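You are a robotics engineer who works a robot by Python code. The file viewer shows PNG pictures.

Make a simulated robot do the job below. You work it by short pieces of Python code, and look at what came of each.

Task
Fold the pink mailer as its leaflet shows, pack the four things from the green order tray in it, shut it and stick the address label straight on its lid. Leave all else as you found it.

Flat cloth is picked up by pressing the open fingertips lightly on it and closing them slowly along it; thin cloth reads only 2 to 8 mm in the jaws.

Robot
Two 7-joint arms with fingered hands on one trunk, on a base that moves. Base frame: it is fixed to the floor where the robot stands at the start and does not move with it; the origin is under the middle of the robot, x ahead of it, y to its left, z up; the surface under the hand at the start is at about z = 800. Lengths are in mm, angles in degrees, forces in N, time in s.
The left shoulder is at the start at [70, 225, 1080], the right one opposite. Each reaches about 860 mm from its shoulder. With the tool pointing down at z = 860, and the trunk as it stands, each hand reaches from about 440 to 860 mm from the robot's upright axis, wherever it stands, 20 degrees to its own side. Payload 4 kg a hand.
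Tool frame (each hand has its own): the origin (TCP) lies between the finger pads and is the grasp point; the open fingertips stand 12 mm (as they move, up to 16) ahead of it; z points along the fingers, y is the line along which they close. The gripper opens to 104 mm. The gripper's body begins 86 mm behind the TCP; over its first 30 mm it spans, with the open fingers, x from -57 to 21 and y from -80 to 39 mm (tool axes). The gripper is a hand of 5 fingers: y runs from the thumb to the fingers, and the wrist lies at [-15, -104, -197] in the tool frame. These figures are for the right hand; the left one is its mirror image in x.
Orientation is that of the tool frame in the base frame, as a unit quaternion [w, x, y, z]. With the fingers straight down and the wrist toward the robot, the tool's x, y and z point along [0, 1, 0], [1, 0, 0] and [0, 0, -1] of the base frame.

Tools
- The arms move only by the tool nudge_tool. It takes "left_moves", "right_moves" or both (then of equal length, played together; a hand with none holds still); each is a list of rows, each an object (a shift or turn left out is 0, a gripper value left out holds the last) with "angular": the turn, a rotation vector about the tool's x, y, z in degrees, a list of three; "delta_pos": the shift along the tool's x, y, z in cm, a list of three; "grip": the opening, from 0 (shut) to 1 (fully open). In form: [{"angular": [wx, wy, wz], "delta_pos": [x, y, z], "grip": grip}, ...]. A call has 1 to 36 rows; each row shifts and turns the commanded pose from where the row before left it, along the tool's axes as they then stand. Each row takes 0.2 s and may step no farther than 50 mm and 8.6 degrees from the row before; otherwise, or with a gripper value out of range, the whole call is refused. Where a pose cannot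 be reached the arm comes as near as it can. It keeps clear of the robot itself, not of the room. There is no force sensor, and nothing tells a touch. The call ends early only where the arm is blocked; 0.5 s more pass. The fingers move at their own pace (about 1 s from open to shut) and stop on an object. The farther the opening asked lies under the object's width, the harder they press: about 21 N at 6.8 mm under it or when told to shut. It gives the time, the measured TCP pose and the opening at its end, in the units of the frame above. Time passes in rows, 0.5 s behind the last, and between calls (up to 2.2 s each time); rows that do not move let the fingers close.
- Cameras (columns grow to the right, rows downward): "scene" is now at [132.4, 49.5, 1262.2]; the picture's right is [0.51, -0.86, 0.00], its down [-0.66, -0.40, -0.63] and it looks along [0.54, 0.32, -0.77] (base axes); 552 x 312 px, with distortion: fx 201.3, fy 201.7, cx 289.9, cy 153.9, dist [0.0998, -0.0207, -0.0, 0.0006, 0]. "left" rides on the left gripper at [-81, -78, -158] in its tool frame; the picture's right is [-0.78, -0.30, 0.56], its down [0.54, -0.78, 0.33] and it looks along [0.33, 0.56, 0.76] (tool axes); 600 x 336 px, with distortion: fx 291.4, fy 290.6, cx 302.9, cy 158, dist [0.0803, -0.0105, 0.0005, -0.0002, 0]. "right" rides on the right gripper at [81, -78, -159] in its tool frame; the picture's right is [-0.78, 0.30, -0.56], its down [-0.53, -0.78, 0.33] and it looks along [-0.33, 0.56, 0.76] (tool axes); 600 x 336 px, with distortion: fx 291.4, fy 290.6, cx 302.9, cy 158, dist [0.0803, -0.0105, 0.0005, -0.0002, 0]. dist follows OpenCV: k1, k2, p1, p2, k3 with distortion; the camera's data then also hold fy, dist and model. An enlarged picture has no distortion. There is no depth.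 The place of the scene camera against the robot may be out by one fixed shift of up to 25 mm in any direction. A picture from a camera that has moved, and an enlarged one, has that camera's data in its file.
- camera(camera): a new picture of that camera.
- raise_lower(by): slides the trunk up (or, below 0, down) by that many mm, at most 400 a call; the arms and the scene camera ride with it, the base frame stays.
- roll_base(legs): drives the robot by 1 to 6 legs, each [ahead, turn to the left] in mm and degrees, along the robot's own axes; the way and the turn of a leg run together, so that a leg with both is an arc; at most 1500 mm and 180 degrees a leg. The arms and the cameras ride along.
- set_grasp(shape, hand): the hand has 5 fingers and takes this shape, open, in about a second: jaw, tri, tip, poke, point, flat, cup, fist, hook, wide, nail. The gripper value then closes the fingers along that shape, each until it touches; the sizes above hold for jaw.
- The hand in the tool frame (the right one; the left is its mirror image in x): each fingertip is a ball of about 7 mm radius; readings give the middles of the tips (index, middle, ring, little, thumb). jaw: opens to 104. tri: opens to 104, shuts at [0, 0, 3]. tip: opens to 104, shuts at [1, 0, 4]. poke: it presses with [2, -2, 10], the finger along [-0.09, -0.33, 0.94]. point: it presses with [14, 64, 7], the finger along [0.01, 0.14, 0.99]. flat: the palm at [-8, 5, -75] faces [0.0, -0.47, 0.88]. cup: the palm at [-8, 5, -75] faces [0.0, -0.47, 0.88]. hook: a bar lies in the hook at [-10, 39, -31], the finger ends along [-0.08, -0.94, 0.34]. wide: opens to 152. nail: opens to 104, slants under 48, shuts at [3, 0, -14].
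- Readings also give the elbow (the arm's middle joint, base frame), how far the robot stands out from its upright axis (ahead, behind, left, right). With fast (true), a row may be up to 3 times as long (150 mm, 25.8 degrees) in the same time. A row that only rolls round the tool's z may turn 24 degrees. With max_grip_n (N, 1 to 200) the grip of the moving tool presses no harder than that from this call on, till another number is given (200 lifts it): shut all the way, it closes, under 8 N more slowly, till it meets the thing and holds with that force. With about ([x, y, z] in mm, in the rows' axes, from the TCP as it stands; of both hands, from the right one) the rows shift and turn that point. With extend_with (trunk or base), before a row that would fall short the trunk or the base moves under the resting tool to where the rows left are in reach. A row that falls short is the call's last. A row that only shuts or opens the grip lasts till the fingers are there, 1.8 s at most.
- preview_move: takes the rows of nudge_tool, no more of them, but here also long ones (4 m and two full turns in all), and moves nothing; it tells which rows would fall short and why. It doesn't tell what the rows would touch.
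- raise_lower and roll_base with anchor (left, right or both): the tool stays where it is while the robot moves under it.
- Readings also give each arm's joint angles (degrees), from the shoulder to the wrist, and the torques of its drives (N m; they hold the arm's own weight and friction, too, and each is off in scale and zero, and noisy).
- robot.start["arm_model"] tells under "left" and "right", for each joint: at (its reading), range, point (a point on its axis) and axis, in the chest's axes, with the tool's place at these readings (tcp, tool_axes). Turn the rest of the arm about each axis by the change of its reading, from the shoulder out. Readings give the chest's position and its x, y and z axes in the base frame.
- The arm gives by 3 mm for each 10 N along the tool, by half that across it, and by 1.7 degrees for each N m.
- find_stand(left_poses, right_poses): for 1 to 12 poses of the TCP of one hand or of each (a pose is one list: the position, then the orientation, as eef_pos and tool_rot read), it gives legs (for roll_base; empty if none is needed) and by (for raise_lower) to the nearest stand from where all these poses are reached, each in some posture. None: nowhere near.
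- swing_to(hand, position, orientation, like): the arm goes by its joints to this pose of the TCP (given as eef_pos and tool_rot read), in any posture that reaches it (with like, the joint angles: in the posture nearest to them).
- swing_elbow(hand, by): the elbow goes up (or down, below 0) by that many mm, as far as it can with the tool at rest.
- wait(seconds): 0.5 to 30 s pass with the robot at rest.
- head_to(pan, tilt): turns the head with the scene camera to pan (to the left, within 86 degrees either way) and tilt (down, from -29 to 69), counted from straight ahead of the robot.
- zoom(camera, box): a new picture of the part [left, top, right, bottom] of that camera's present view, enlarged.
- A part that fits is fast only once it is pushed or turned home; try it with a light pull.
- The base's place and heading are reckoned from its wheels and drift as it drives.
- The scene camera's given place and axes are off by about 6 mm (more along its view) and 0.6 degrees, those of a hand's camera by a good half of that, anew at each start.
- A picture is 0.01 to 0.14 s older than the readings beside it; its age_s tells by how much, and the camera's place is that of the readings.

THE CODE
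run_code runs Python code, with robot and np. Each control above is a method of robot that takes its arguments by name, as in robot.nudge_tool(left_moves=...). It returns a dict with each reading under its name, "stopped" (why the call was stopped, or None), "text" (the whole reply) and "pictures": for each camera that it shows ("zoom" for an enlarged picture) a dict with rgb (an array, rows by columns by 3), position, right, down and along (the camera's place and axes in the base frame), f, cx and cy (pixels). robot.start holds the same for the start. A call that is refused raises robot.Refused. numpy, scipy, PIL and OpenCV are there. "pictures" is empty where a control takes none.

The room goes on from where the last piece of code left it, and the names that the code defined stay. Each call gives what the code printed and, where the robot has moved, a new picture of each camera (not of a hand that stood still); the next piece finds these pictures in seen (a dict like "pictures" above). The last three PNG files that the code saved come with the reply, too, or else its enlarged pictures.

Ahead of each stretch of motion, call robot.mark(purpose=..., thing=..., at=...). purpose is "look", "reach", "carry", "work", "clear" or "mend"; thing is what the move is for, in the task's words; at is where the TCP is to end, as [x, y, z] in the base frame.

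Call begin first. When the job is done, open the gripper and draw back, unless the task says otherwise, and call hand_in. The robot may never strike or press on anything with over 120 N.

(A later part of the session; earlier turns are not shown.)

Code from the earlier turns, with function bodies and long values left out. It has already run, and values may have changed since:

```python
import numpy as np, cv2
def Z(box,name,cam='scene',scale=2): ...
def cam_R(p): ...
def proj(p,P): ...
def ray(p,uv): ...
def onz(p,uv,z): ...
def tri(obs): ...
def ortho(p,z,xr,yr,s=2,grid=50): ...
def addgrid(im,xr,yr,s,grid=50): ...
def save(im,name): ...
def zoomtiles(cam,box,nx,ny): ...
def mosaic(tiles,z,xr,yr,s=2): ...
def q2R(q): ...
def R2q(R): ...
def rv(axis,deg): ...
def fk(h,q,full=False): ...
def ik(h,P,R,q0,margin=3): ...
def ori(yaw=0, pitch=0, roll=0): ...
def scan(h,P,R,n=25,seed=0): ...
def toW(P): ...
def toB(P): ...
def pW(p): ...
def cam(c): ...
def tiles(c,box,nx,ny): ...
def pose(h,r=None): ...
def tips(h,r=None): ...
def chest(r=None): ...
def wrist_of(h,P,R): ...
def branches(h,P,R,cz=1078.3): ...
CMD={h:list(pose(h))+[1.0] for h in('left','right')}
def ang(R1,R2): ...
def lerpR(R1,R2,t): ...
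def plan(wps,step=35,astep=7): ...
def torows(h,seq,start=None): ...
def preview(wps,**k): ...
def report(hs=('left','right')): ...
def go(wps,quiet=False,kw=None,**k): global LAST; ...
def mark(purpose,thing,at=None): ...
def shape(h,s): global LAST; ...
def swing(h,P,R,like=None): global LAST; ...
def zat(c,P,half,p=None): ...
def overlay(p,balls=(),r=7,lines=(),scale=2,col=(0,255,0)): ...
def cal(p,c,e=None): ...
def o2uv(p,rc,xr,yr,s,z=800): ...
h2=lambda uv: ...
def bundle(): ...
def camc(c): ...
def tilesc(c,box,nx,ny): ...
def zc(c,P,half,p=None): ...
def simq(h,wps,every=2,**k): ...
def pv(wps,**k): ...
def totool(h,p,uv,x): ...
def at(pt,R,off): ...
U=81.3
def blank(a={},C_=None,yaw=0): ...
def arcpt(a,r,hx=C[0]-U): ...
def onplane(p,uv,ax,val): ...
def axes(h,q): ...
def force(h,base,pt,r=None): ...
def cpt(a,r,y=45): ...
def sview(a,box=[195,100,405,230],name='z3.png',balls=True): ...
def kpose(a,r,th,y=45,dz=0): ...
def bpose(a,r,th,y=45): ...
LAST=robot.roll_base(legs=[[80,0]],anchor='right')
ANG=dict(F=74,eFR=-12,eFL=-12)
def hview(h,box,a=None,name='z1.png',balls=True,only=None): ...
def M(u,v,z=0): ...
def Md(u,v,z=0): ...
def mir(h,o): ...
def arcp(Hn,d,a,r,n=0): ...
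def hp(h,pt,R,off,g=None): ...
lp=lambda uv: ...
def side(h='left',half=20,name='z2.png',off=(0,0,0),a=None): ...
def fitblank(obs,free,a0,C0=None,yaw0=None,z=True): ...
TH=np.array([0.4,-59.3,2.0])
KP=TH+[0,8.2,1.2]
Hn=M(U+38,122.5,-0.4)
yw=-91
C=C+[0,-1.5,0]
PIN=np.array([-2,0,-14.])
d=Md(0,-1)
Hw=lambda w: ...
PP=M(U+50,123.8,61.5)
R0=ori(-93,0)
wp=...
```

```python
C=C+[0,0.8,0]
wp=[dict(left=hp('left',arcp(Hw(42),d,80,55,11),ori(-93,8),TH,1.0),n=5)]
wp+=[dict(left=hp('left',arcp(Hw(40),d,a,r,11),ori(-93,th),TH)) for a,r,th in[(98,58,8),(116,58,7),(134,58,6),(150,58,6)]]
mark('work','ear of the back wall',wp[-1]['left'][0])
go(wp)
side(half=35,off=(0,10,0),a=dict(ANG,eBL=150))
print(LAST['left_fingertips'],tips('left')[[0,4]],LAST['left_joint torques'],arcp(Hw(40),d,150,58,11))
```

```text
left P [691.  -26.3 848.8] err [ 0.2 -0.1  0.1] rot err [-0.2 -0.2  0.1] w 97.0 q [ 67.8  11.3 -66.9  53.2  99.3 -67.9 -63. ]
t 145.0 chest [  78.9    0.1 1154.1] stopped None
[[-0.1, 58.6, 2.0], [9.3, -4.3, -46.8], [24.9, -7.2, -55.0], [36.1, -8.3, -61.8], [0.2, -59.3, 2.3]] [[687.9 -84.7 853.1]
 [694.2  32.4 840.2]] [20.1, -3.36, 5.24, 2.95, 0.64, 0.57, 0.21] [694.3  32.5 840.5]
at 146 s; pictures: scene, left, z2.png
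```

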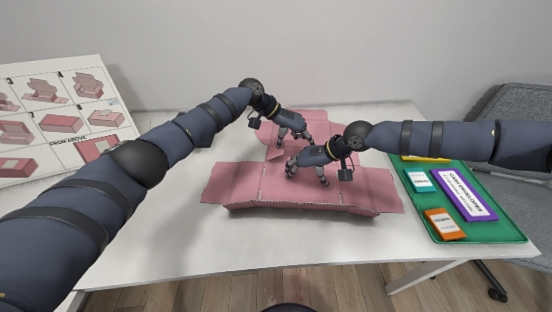

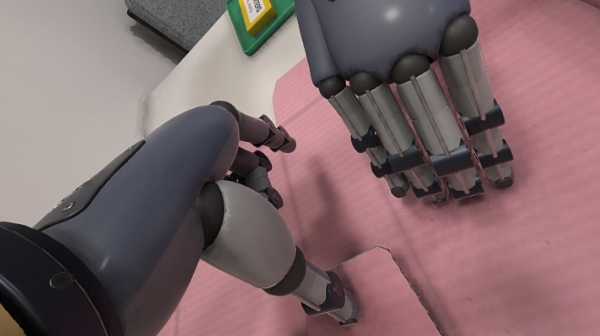

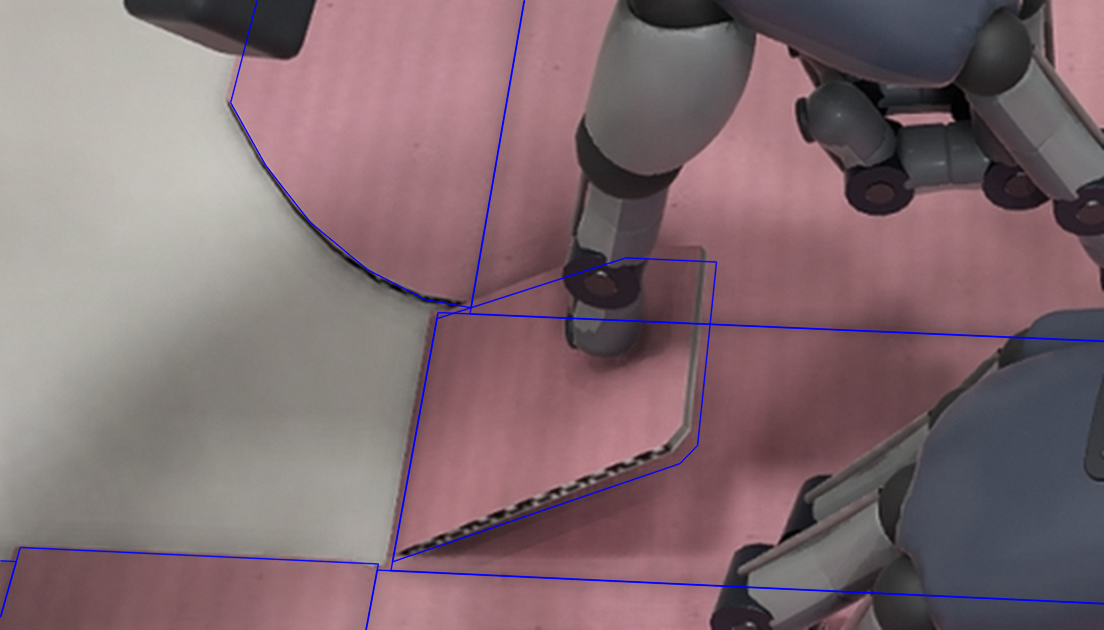

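```python
go([dict(left=hp('left',arcp(Hw(40),d,a,58,11),ori(-93,6),TH)) for a in(157,163)])
e=pose('left')[0]-CMD['left'][0]; print(tips('left')[4],LAST['left_joint torques'])
if e[2]<2.5:
    go([dict(left=hp('left',arcp(Hw(40),d,a,58,11),ori(-93,6),TH)) for a in(170,176)])
    print(tips('left')[4],LAST['left_joint torques'],LAST['left_fingertips'][4])
side(half=35,off=(0,10,0),a=dict(ANG,eBL=176))
```

```text
left P [690.8 -33.9 837.7] err [ 0.4 -0.3  0. ] rot err [-0.2 -0.2  0.1] w 88.5 q [ 67.1   9.8 -66.9  51.4  98.8 -67.1 -63.9]
t 149.0 chest [  78.8   -0.1 1154.2] stopped None
[694.3  21.6 829.6] [19.17, -3.17, 4.76, 3.08, 0.57, 0.54, 0.21]
left P [689.7 -38.1 826.6] err [-0.4  0.4  1.4] rot err [-0.2 -0.3  0.1] w 85.9 q [ 66.2   8.7 -67.   49.8  98.4 -66.4 -65.1]
t 150.2 chest [  78.8   -0.1 1154.1] stopped None
[691.2  16.  819.8] [18.81, -3.29, 4.48, 3.11, 0.52, 0.47, 0.21] [-1.3, -54.5, 1.0]
at 151 s; pictures: scene, right, left, z2.png
```

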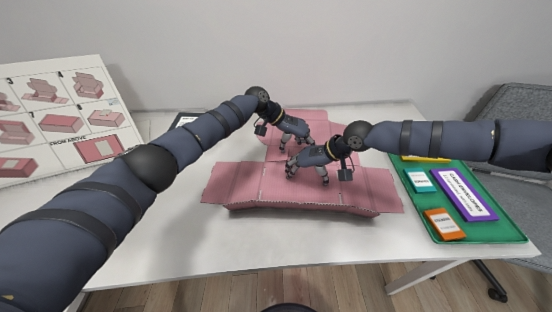

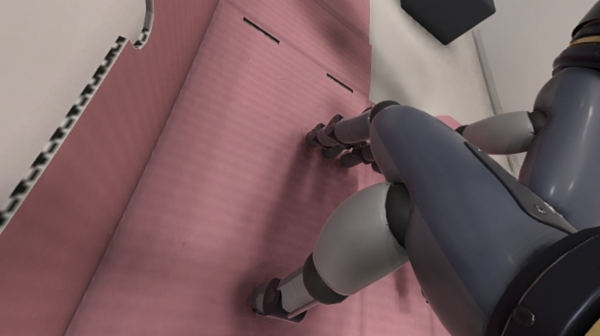

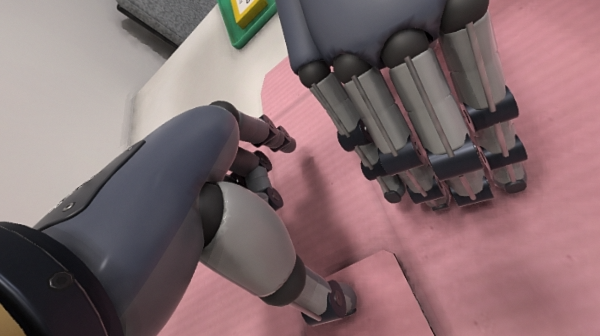

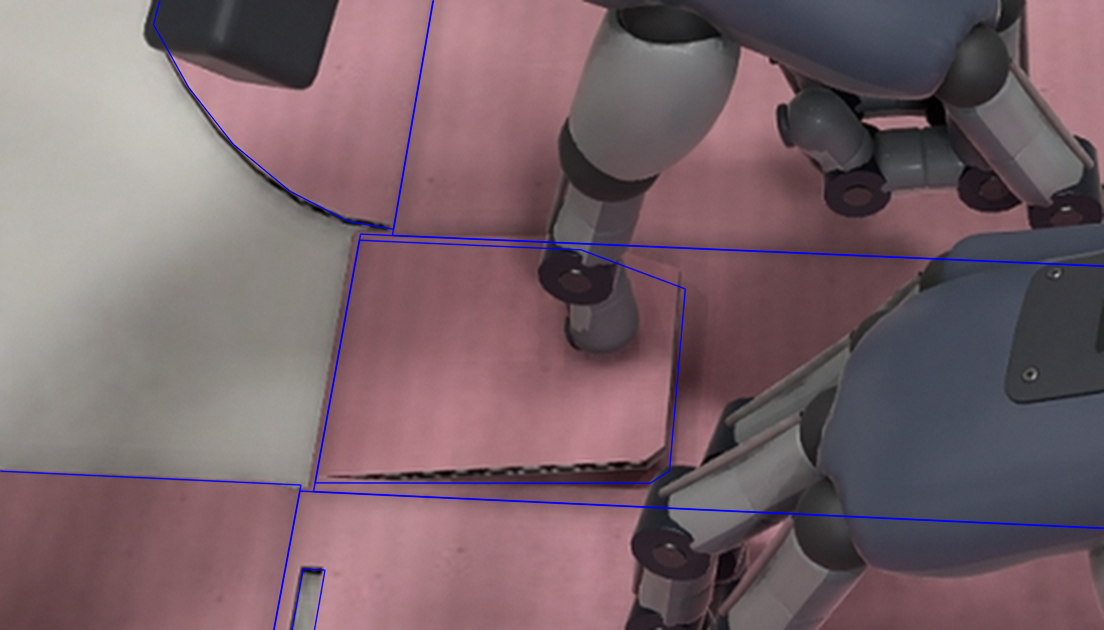

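```python
go([dict(left=hp('left',arcp(Hw(40),d,181,58,11),ori(-93,6),TH))])
print(tips('left')[4],LAST['left_joint torques'],LAST['left_fingertips'][4])
wp=[dict(left=hp('left',arcp(Hw(w),d,a,r,11),ori(-93,th),TH)) for a,r,th,w in[(160,58,6,40),(135,58,6,42),(110,58,6,44),(85,58,5,47),(62,60,3,50)]]
mark('clear','ear of the back wall',wp[-1]['left'][0])
go(wp)
side(half=40,off=(0,-25,0),a=dict(ANG,eBL=90))
```

```text
left P [689.1 -40.  824.6] err [-0.9 -0.4  4.4] rot err [ 0.3 -0.3  0.3] w 86.3 q [ 66.3   8.3 -67.2  49.5  97.9 -66.2 -64.8]
t 154.1 chest [  76.6   -0.3 1153.8] stopped None
[691.8  15.7 818.5] [15.3, -3.88, 2.69, 1.44, 0.1, 0.29, 0.13] [0.0, -56.1, 0.5]
left P [706.   56.9 854.4] err [ 0.2  1.5 -0.5] rot err [-0.2  0.2  0.1] w 94.9 q [ 69.2  18.3 -65.6  53.1 100.5 -74.  -67.5]
t 155.8 chest [  78.     0.5 1153.8] stopped None
at 157 s; pictures: scene, right, left, z2.png
```

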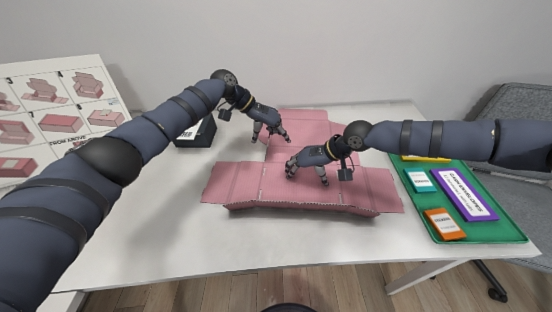

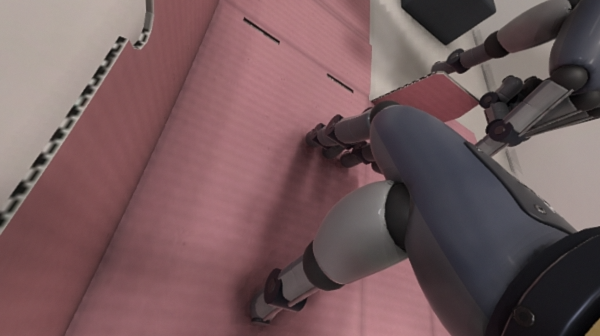

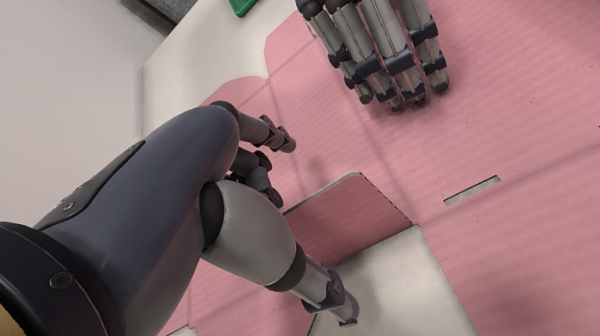

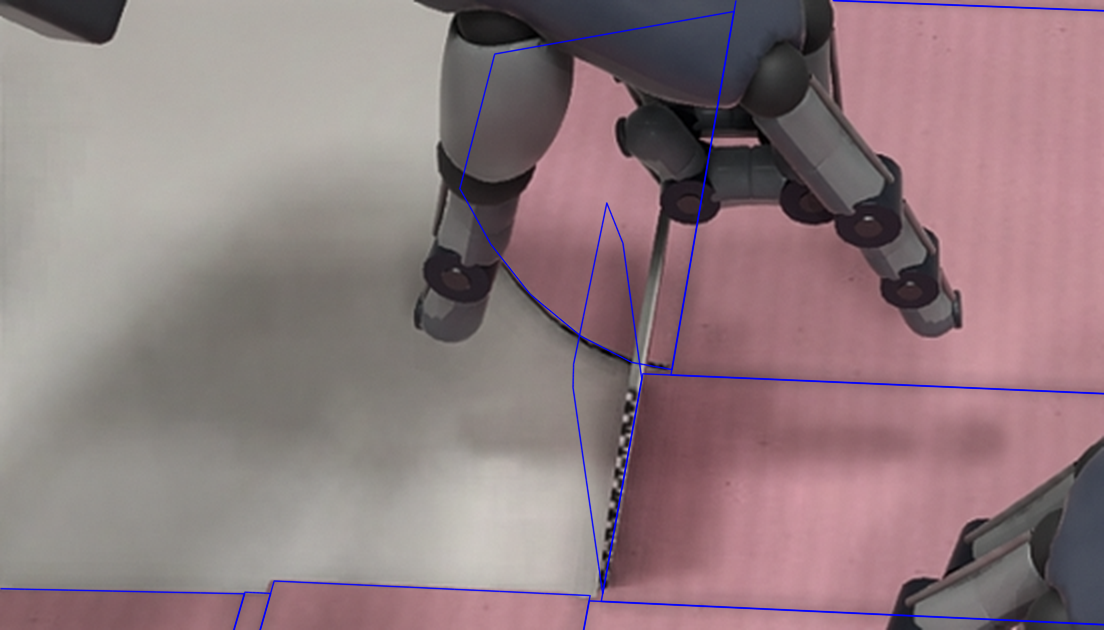

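```python
PP=arcp(Hw(48),d,101,63,1.3); R0=ori(-93,-4); print(PP)
wp=[dict(left=hp('left',PP+[0,0,1],R0,PIN,0.5),n=3),dict(left=hp('left',PP,R0,PIN,0.0))]
mark('reach','ear of the back wall',at(PP,R0,PIN))
go(wp)
side(half=35,off=(0,0,-10))
print(LAST['left_fingertips'],tips('left')[[0,4]])
```

```text
[704.4  66.  864.1]
left P [707.1  66.2 853.1] err [ 0.6 -0.7  3. ] rot err [-0.1 -0.6  0. ] w 54.4 q [ 71.3  17.6 -68.9  53.6  96.  -75.2 -64.2]
t 158.7 chest [  78.1   -0.4 1152.8] stopped None
[[-1.4, 31.4, -11.9], [9.3, -4.0, -47.6], [24.9, -7.2, -55.0], [36.1, -8.3, -61.8], [-0.3, -37.2, -7.7]] [[703.9  34.1 862.8]
 [708.6 102.7 863.4]]
at 160 s; pictures: scene, left, z2.png
```

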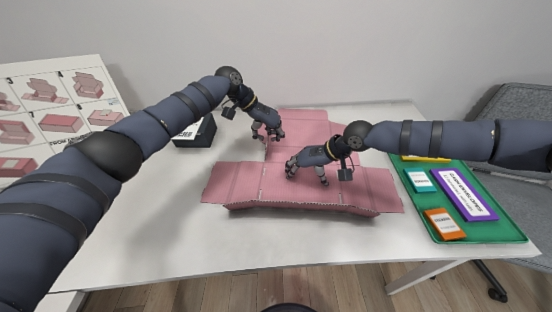

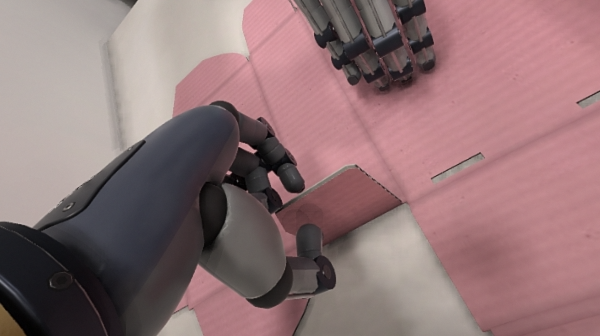

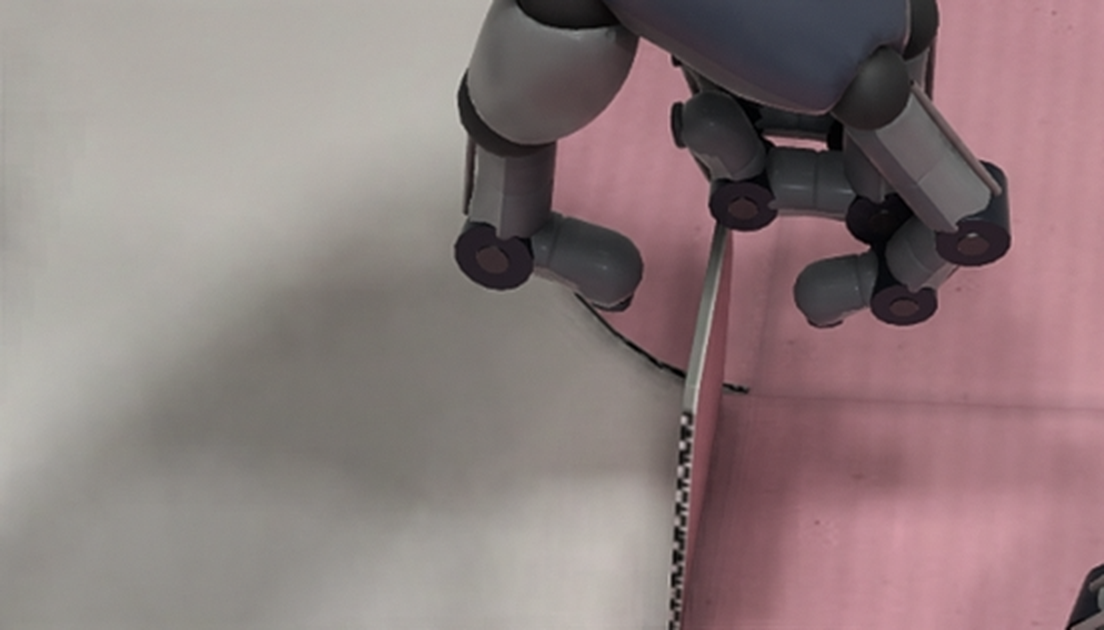

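```python
LAST=robot.wait(seconds=0.5); report(('left',))
side(half=35,off=(0,-25,-5))
print(LAST['left_fingertips'],tips('left')[[0,4]])
pa=hview('left',[230,130,410,290],None,'z1.png',balls=False)
```

```text
left P [707.1  66.3 853. ] err [ 0.7 -0.5  2.9] rot err [-0.1 -0.6  0. ] w 0.6 q [ 71.3  17.6 -68.9  53.6  96.  -75.2 -64.2]
t 161.0 chest [  78.3   -0.4 1152.8] stopped None
[[-3.8, 3.3, -12.6], [9.3, -4.0, -47.6], [24.9, -7.2, -55.0], [36.1, -8.3, -61.8], [-1.8, -11.9, -14.3]] [[703.   62.4 865.3]
 [705.7  77.3 868.1]]
at 161 s; pictures: scene, right, left, z2.png, z1.png
```

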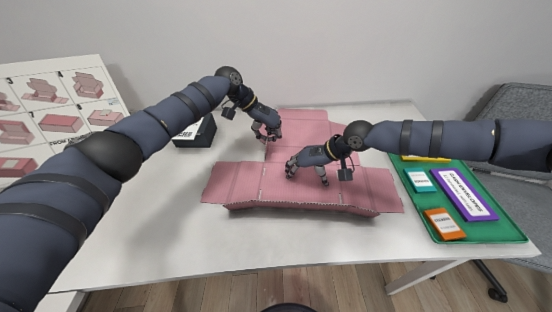

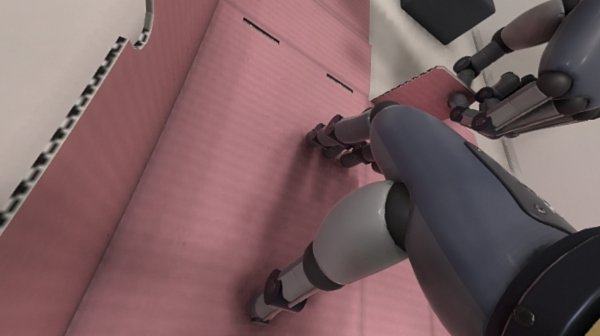

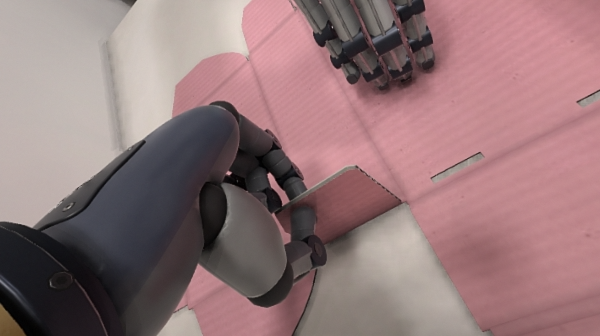

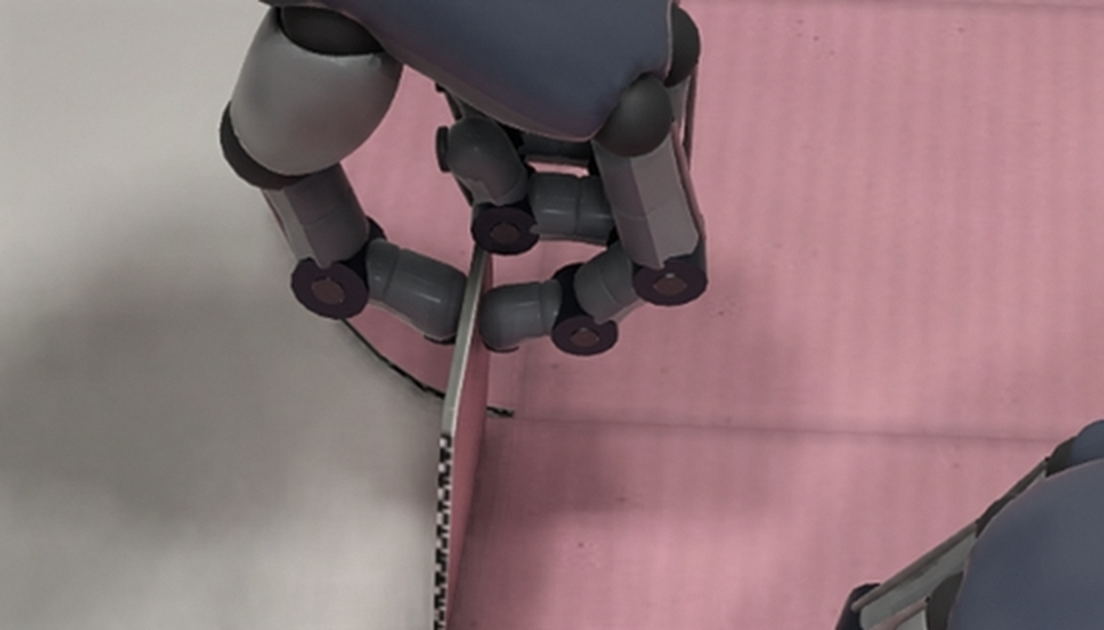

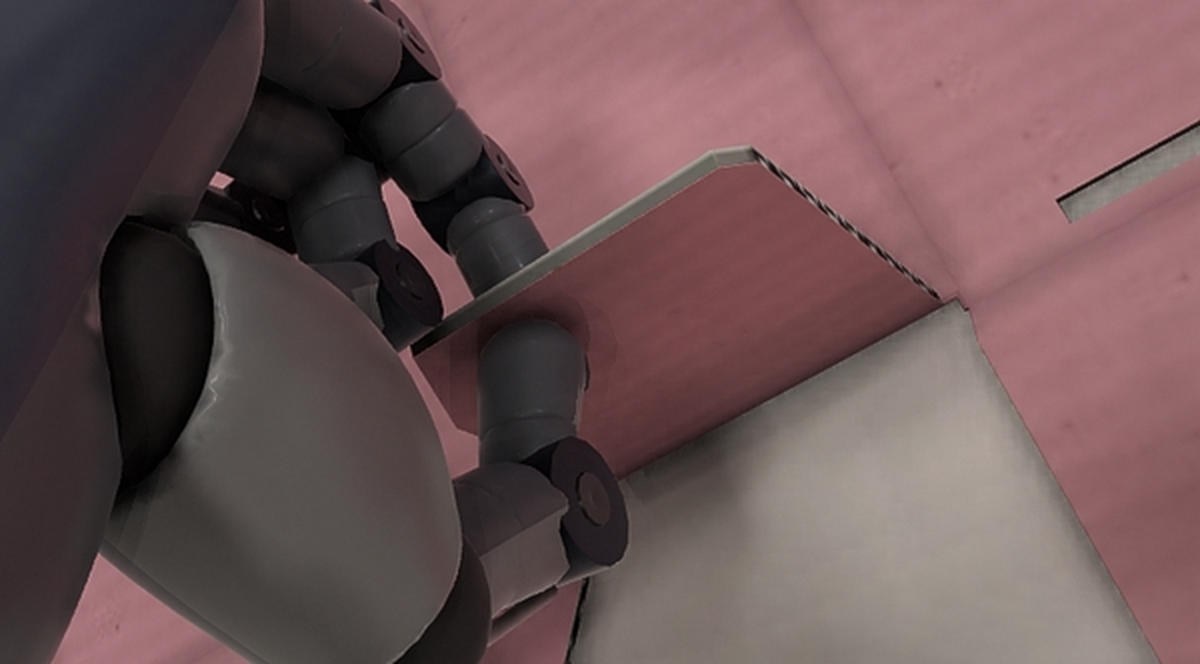

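```python
def earpt(beta,gam,e,w,s=1,back=True,n=1.3):
    g=np.radians(gam); b=np.radians(beta)
    lift=e*np.sin(g)-n*np.cos(g); v=122.5+e*np.cos(g)+n*np.sin(g)
    uu=w*np.cos(b)-lift*np.sin(b); z=w*np.sin(b)+lift*np.cos(b)
    return M((U+uu)*(1 if back else -1),s*v,z-0.4)
PP=earpt(0,97,70,50); print(PP)
Rr=ori(78,0)
wp=[dict(left=(None,None,0.14),right=((577,-63,820),None,None),n=2),dict(left=hp('left',PP,R0,PIN),right=((562,-79,819),Rr,None),n=2),dict(right=((562,-79,807.5),Rr,None),left=(None,None,None),n=2),dict(left=(None,None,0.0))]
arc=[dict(left=hp('left',earpt(b,g,70,50),rv(Md(0,-1),ro)@R0,PIN)) for b,g,ro in[(4,97,1),(12,96,4),(22,96,7),(33,95,11),(44,94,15),(55,93,19),(66,92,23),(76,92,26),(84,92,29),(88,92,30)]]
print(arc[-1]['left'][1]); pv(wp+arc)
mark('mend','ear of the back wall',at(PP,R0,PIN))
go(wp); LAST=robot.wait(seconds=0.5)
print(LAST['left_fingertips'],tips('left')[[0,4]],LAST['left_gripper_width'])
pa=hview('left',[230,130,410,290],None,'z1.png',balls=False)
```

```text
[706.6  69.3 871.6]
[[ 0.9 -0.   0.5]
 [-0.  -1.   0. ]
 [ 0.5 -0.1 -0.9]]
17 rows; every row is in reach
left P [709.5  68.9 857.8] err [ 0.8 -1.3  0.1] rot err [-0.2 -0.5  0. ] w 0.0 q [ 71.8  17.8 -68.5  53.3  96.2 -75.9 -64.5]
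right P [561.8 -79.3 813.6] err [-0.2 -0.3  6.1] rot err [ 1.2 -1.  -0.5] w 98.8 q [  81.8   43.4 -105.3  103.1   94.7  -34.7  -25.5]
t 163.9 chest [  78.5   -0.8 1152.8] stopped None
[[-3.9, 4.8, -13.1], [7.9, -2.7, -57.0], [25.2, -7.2, -63.8], [37.1, -6.3, -69.5], [-3.4, -9.1, -15.3]] [[705.1  63.5 870.5]
 [706.3  77.2 873.7]] 0.0
at 164 s; pictures: scene, right, left, z1.png
```

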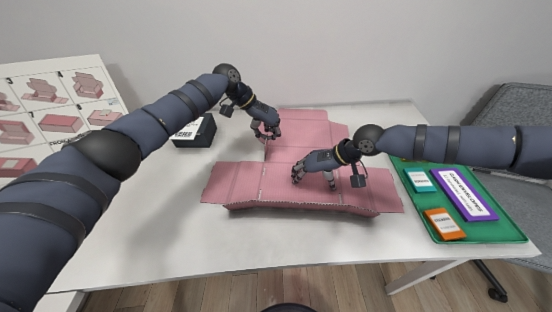

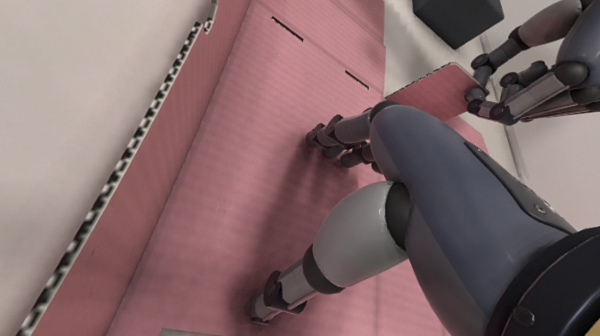

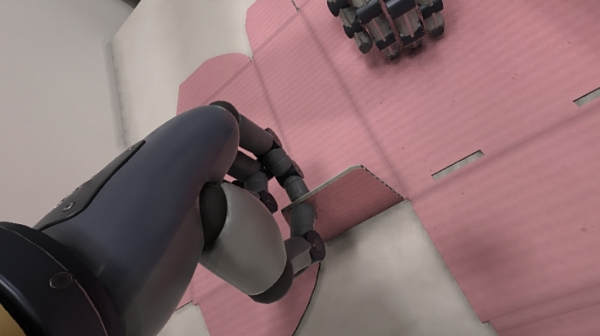

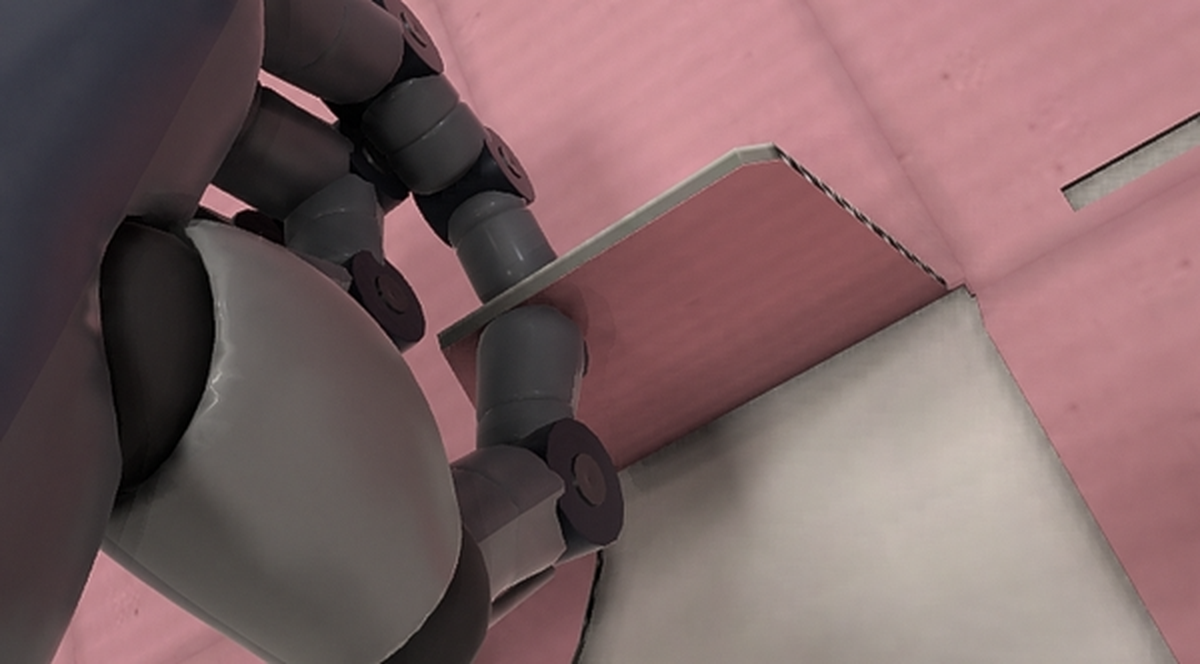

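```python
mark('work','back wall of the pink mailer',arc[-1]['left'][0])
go(arc)
print(LAST['left_fingertips'],LAST['left_joint torques'])
pc=sview(dict(ANG,B=88,eBL=92),box=[160,40,440,225],balls=False)
```

```text
left P [596.8  79.7 861. ] err [-0.9 -3.4 17.7] rot err [-0.8 -1.3  0.1] w 0.8 q [ 58.6  45.8 -72.6 113.8  59.8 -48.9 -35.4]
t 166.9 chest [  74.8   -0.6 1152.4] stopped None
[[-3.9, 4.8, -13.1], [7.8, -1.3, -60.7], [24.9, -4.9, -65.3], [37.6, -5.5, -69.7], [-0.2, -9.1, -16.5]] [0.82, 2.26, -4.28, -2.05, 0.65, -2.36, 0.41]
at 168 s; pictures: scene, right, left, z3.png
```

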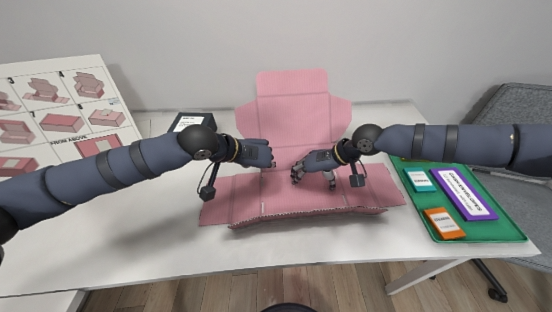

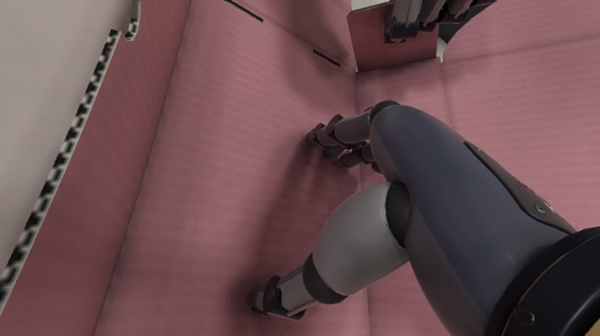

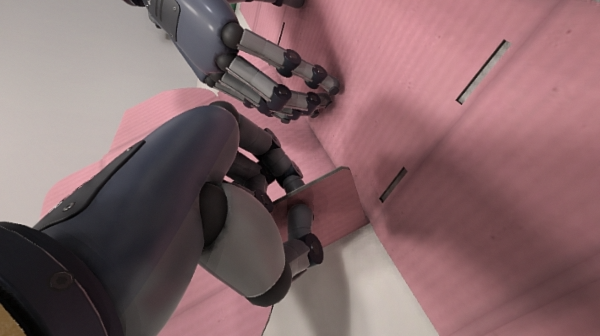

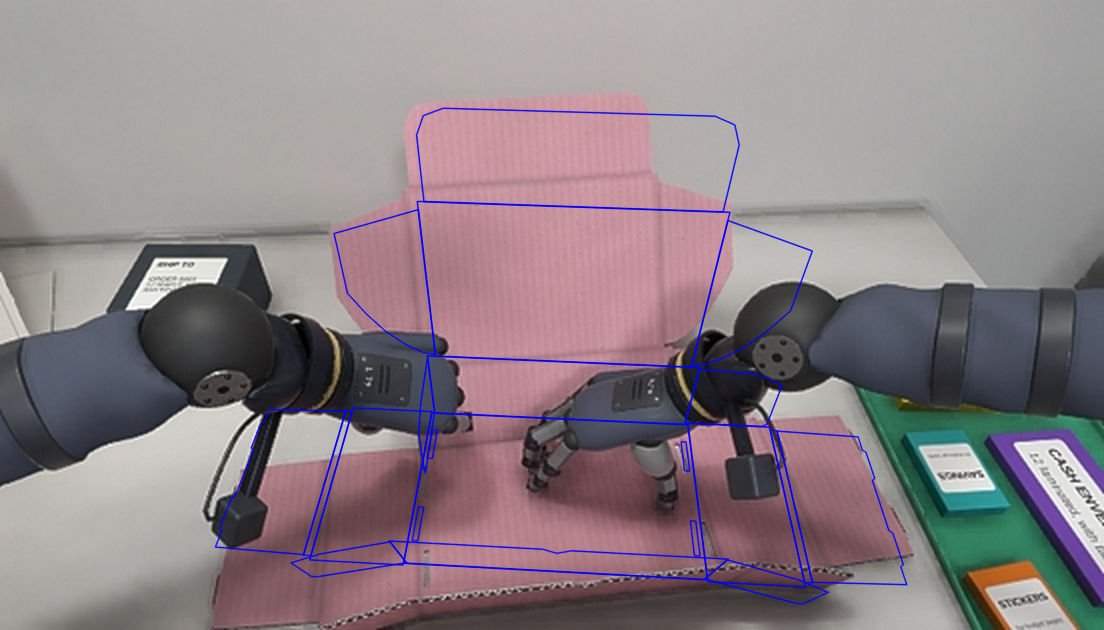

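```python
pc=sview(None,box=[185,60,425,240],balls=False)
pa=hview('left',[300,20,600,336],None,'z1.png',balls=False)
```

```text
at 170 s; pictures: z3.png, z1.png
```

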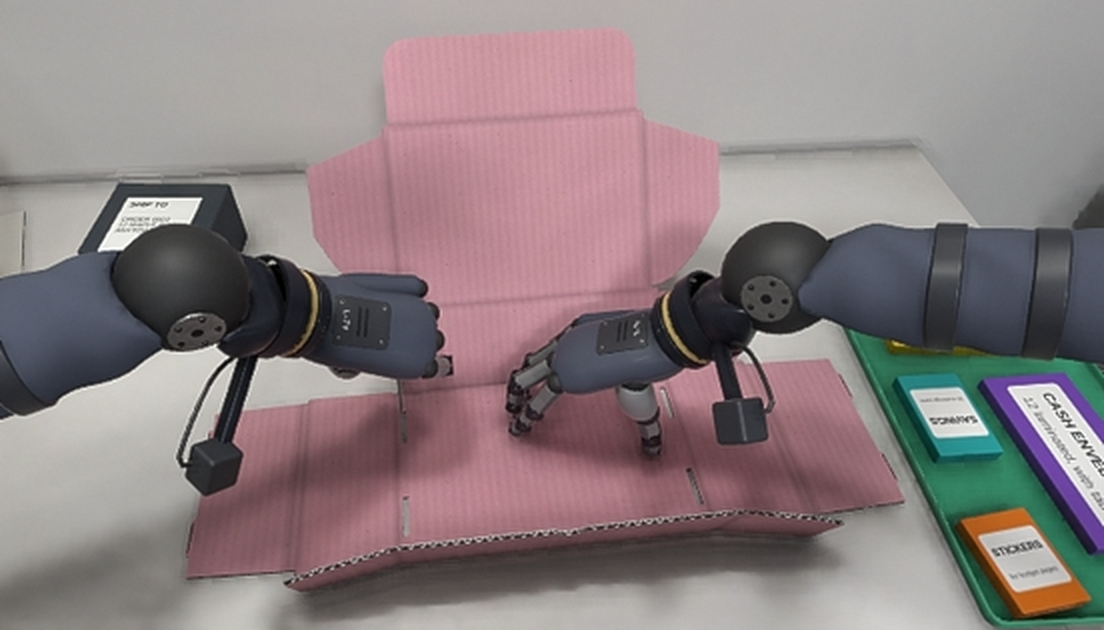

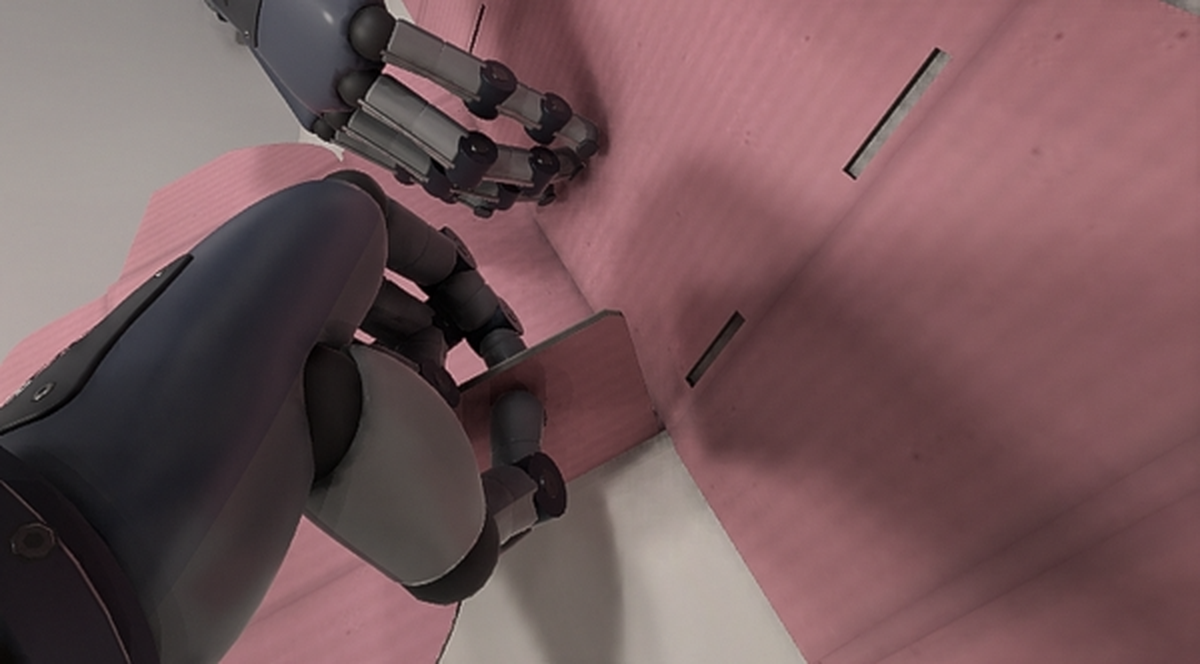

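```python
obs=[(pc,(215,412),'IL',(76,287)),(pc,(186,578),'IL',(-76,287)),(pc,(828,359),'IR',(76,-287)),(pc,(904,502),'IR',(-76,-287)),(pc,(306,169),'wL',(U+78+128,183.5)),(pc,(720,143),'wR',(U+78+128,-183.5)),(pc,(384,125),'lid',(U+237,115)),(pc,(643,110),'lid',(U+237,-115)),
     (pa,(843,169),'base',(-26.5,117)),(pa,(936,47),'base',(-60,117)),(pa,(736,311),'base',(26.5,117)),(pa,(686,379),'base',(60,117)),(pa,(605,310),'eBL',(U+6,200)),(pc,(652,289),'lid',(U+80,-115))]
C,YAW,ANG=fitblank(obs,['B','lid','eBL'],dict(ANG,B=55,eBL=90),C+[-15,0,0],6)
P,R=pose('left'); pp=tips('left')[[0,4]].mean(0); rel=(pp-M(U,122.5))@rv([0,0,1],YAW); print(pp,rel,np.hypot(rel[0],rel[2]),np.degrees(np.arctan2(rel[2],rel[0])))
print(force('left',[17,0,6,2,0.3,0.3,0.2],pp))
```

```text
C [545.3 -42. ] yaw 6.27 {'B': 52.6, 'lid': -0.3, 'eBL': 96.1} res 2.035506679775547
[587.4  81.5 872.6] [-26.   -4.3  70.2] 74.90772803929973 110.31881453572885
(array([  3.2,  -3.5, -30.4]), array([-3.6,  1.4,  1.1,  1. , -0.3,  0.2,  0. ]))
at 170 s; pictures: none, as the robot has not moved
```

```python
P,R=pose('left'); off=(pp-P)@R; print(off)
def pinpt(phi,r,dv=-3): return M(U+r*np.cos(np.radians(phi)),122.5+dv,r*np.sin(np.radians(phi)))
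def Rl(ro,yw): return rv(Md(0,-1),ro)@ori(yw,-3)
wp=[dict(left=(at(pinpt(phi,r),Rl(ro,yw),off),Rl(ro,yw),None)) for phi,r,ro,yw in[(111,68,30,-92),(117,69.5,31,-90),(125,71,33,-88),(133,72,35,-86),(139,72.5,37,-85),(143,73,38,-85)]]
pv(wp)
mark('work','back wall of the pink mailer',wp[-1]['left'][0])
go(wp)
print(LAST['left_joint torques'])
pc=sview(dict(ANG,B=85),box=[170,50,440,240],balls=False)
```

```text
[ -2.   -2.1 -14.8]
6 rows; every row is in reach
left P [564.9  78.8 841.7] err [-1.1 -0.3  5.9] rot err [-0.5 -0.4  0.3] w 0.3 q [ 48.7  46.3 -72.4 124.4  30.4 -52.9 -15.1]
t 171.4 chest [  77.1    1.1 1152.9] stopped None
[8.96, 0.95, 3.46, 1.51, 0.04, 0.05, 0.27]
at 172 s; pictures: scene, right, left, z3.png
```

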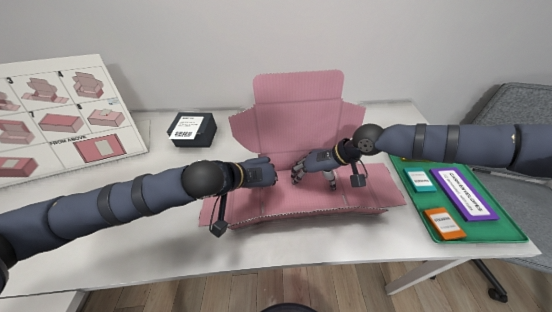

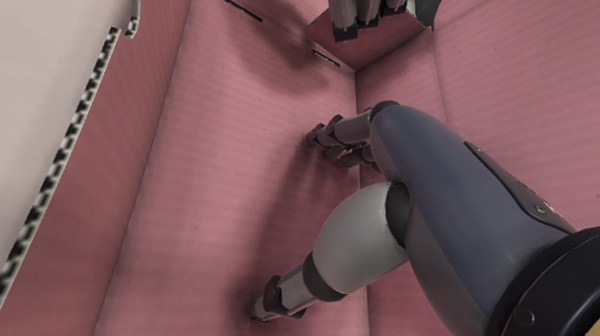

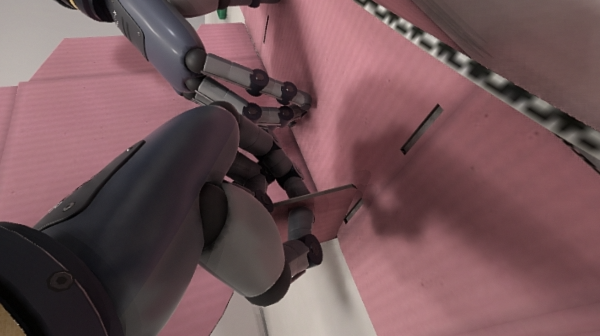

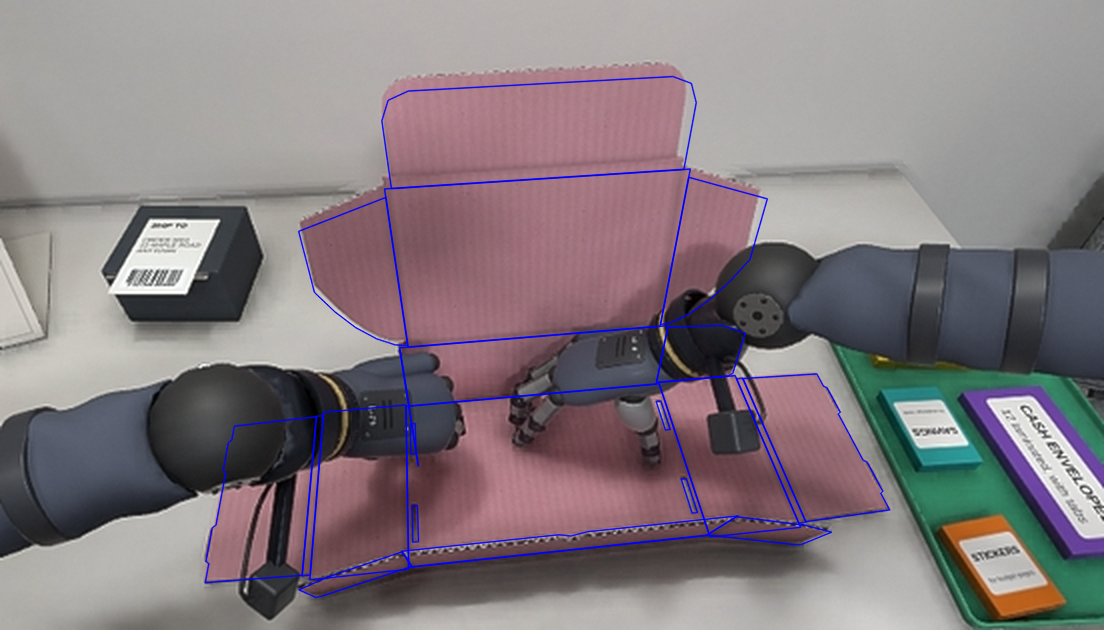

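```python
wp=[dict(left=(at(pinpt(phi,r),Rl(ro,yw),off),Rl(ro,yw),None)) for phi,r,ro,yw in[(135,74,36,-85),(124,75,32,-85),(112,75,27,-85),(103,75,23,-85)]]
mark('clear','back wall of the pink mailer',wp[-1]['left'][0]+[0,0,35])
go(wp+[dict(left=(None,None,0.4))])
P1=CMD['left'][0]
go([dict(left=(P1+Md(-15,5,38),ori(-80,0),1.0),n=3)])
pc=sview(None,box=[170,50,440,240],balls=False)
```

```text
left P [604.4  81.8 863.1] err [ 0.2 -1.5  0.5] rot err [-0.2 -0.2  0.2] w 41.6 q [ 61.5  43.2 -72.  110.5  63.1 -55.3 -26.8]
t 175.2 chest [  78.2    1.2 1150.6] stopped None
left P [590.   87.  900.4] err [ 1.3  0.4 -0.2] rot err [-0.  -0.2  0.2] w 92.0 q [ 65.7  41.2 -66.5 100.2  90.  -66.5 -28.2]
t 176.7 chest [  78.     1.3 1150.6] stopped None
at 177 s; pictures: scene, left, z3.png
```

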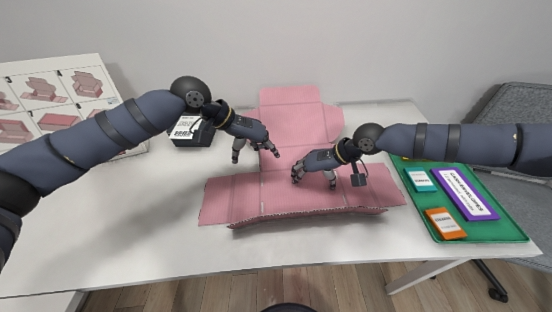

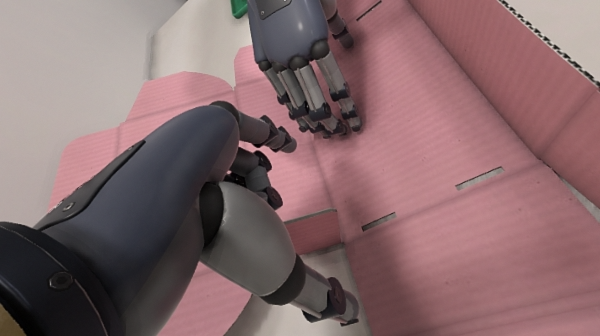

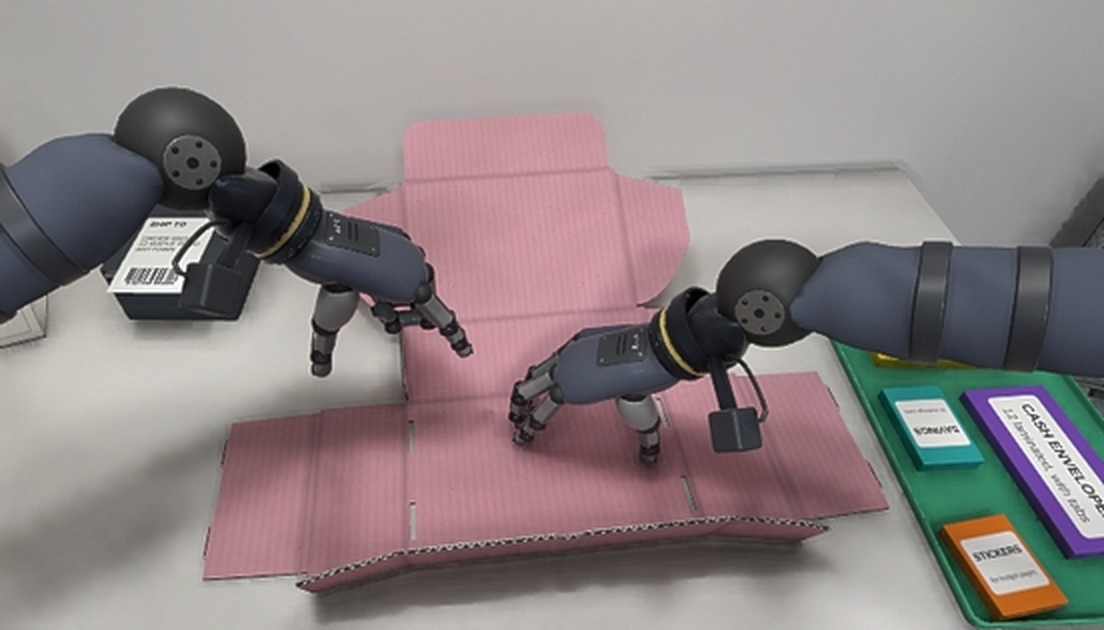

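```python
obs=[(pc,(233,423),'IL',(76,287)),(pc,(203,579),'IL',(-76,287)),(pc,(817,372),'IR',(76,-287)),(pc,(889,509),'IR',(-76,-287)),(pc,(680,187),'wR',(U+78+128,-183.5)),(pc,(401,182),'lid',(U+237,115)),(pc,(612,169),'lid',(U+237,-115)),
     (pc,(638,305),'lid',(U+80,-115)),(pc,(296,584),'eFL',(-U-60,200)),(pc,(309,594),'eFL',(-U-4,198)),(pc,(830,528),'eFR',(-U-60,-200)),(pc,(398,552),'F',(-U-78.3,123)),(pc,(733,516),'F',(-U-78.3,-123))]
C,YAW,ANG=fitblank(obs,['B','lid','F','eFL','eFR'],dict(ANG,B=25))
pa=hview('left',[220,150,420,290],ANG,'z1.png',balls=False)
pc=sview(ANG,box=[170,50,440,240],balls=False)
```

```text
C [546.2 -39.9] yaw 6.13 {'B': 32.2, 'lid': -7.7, 'F': 73.1, 'eFL': -10.5, 'eFR': -9.9} res 4.29326736027103
at 180 s; pictures: z1.png, z3.png
```

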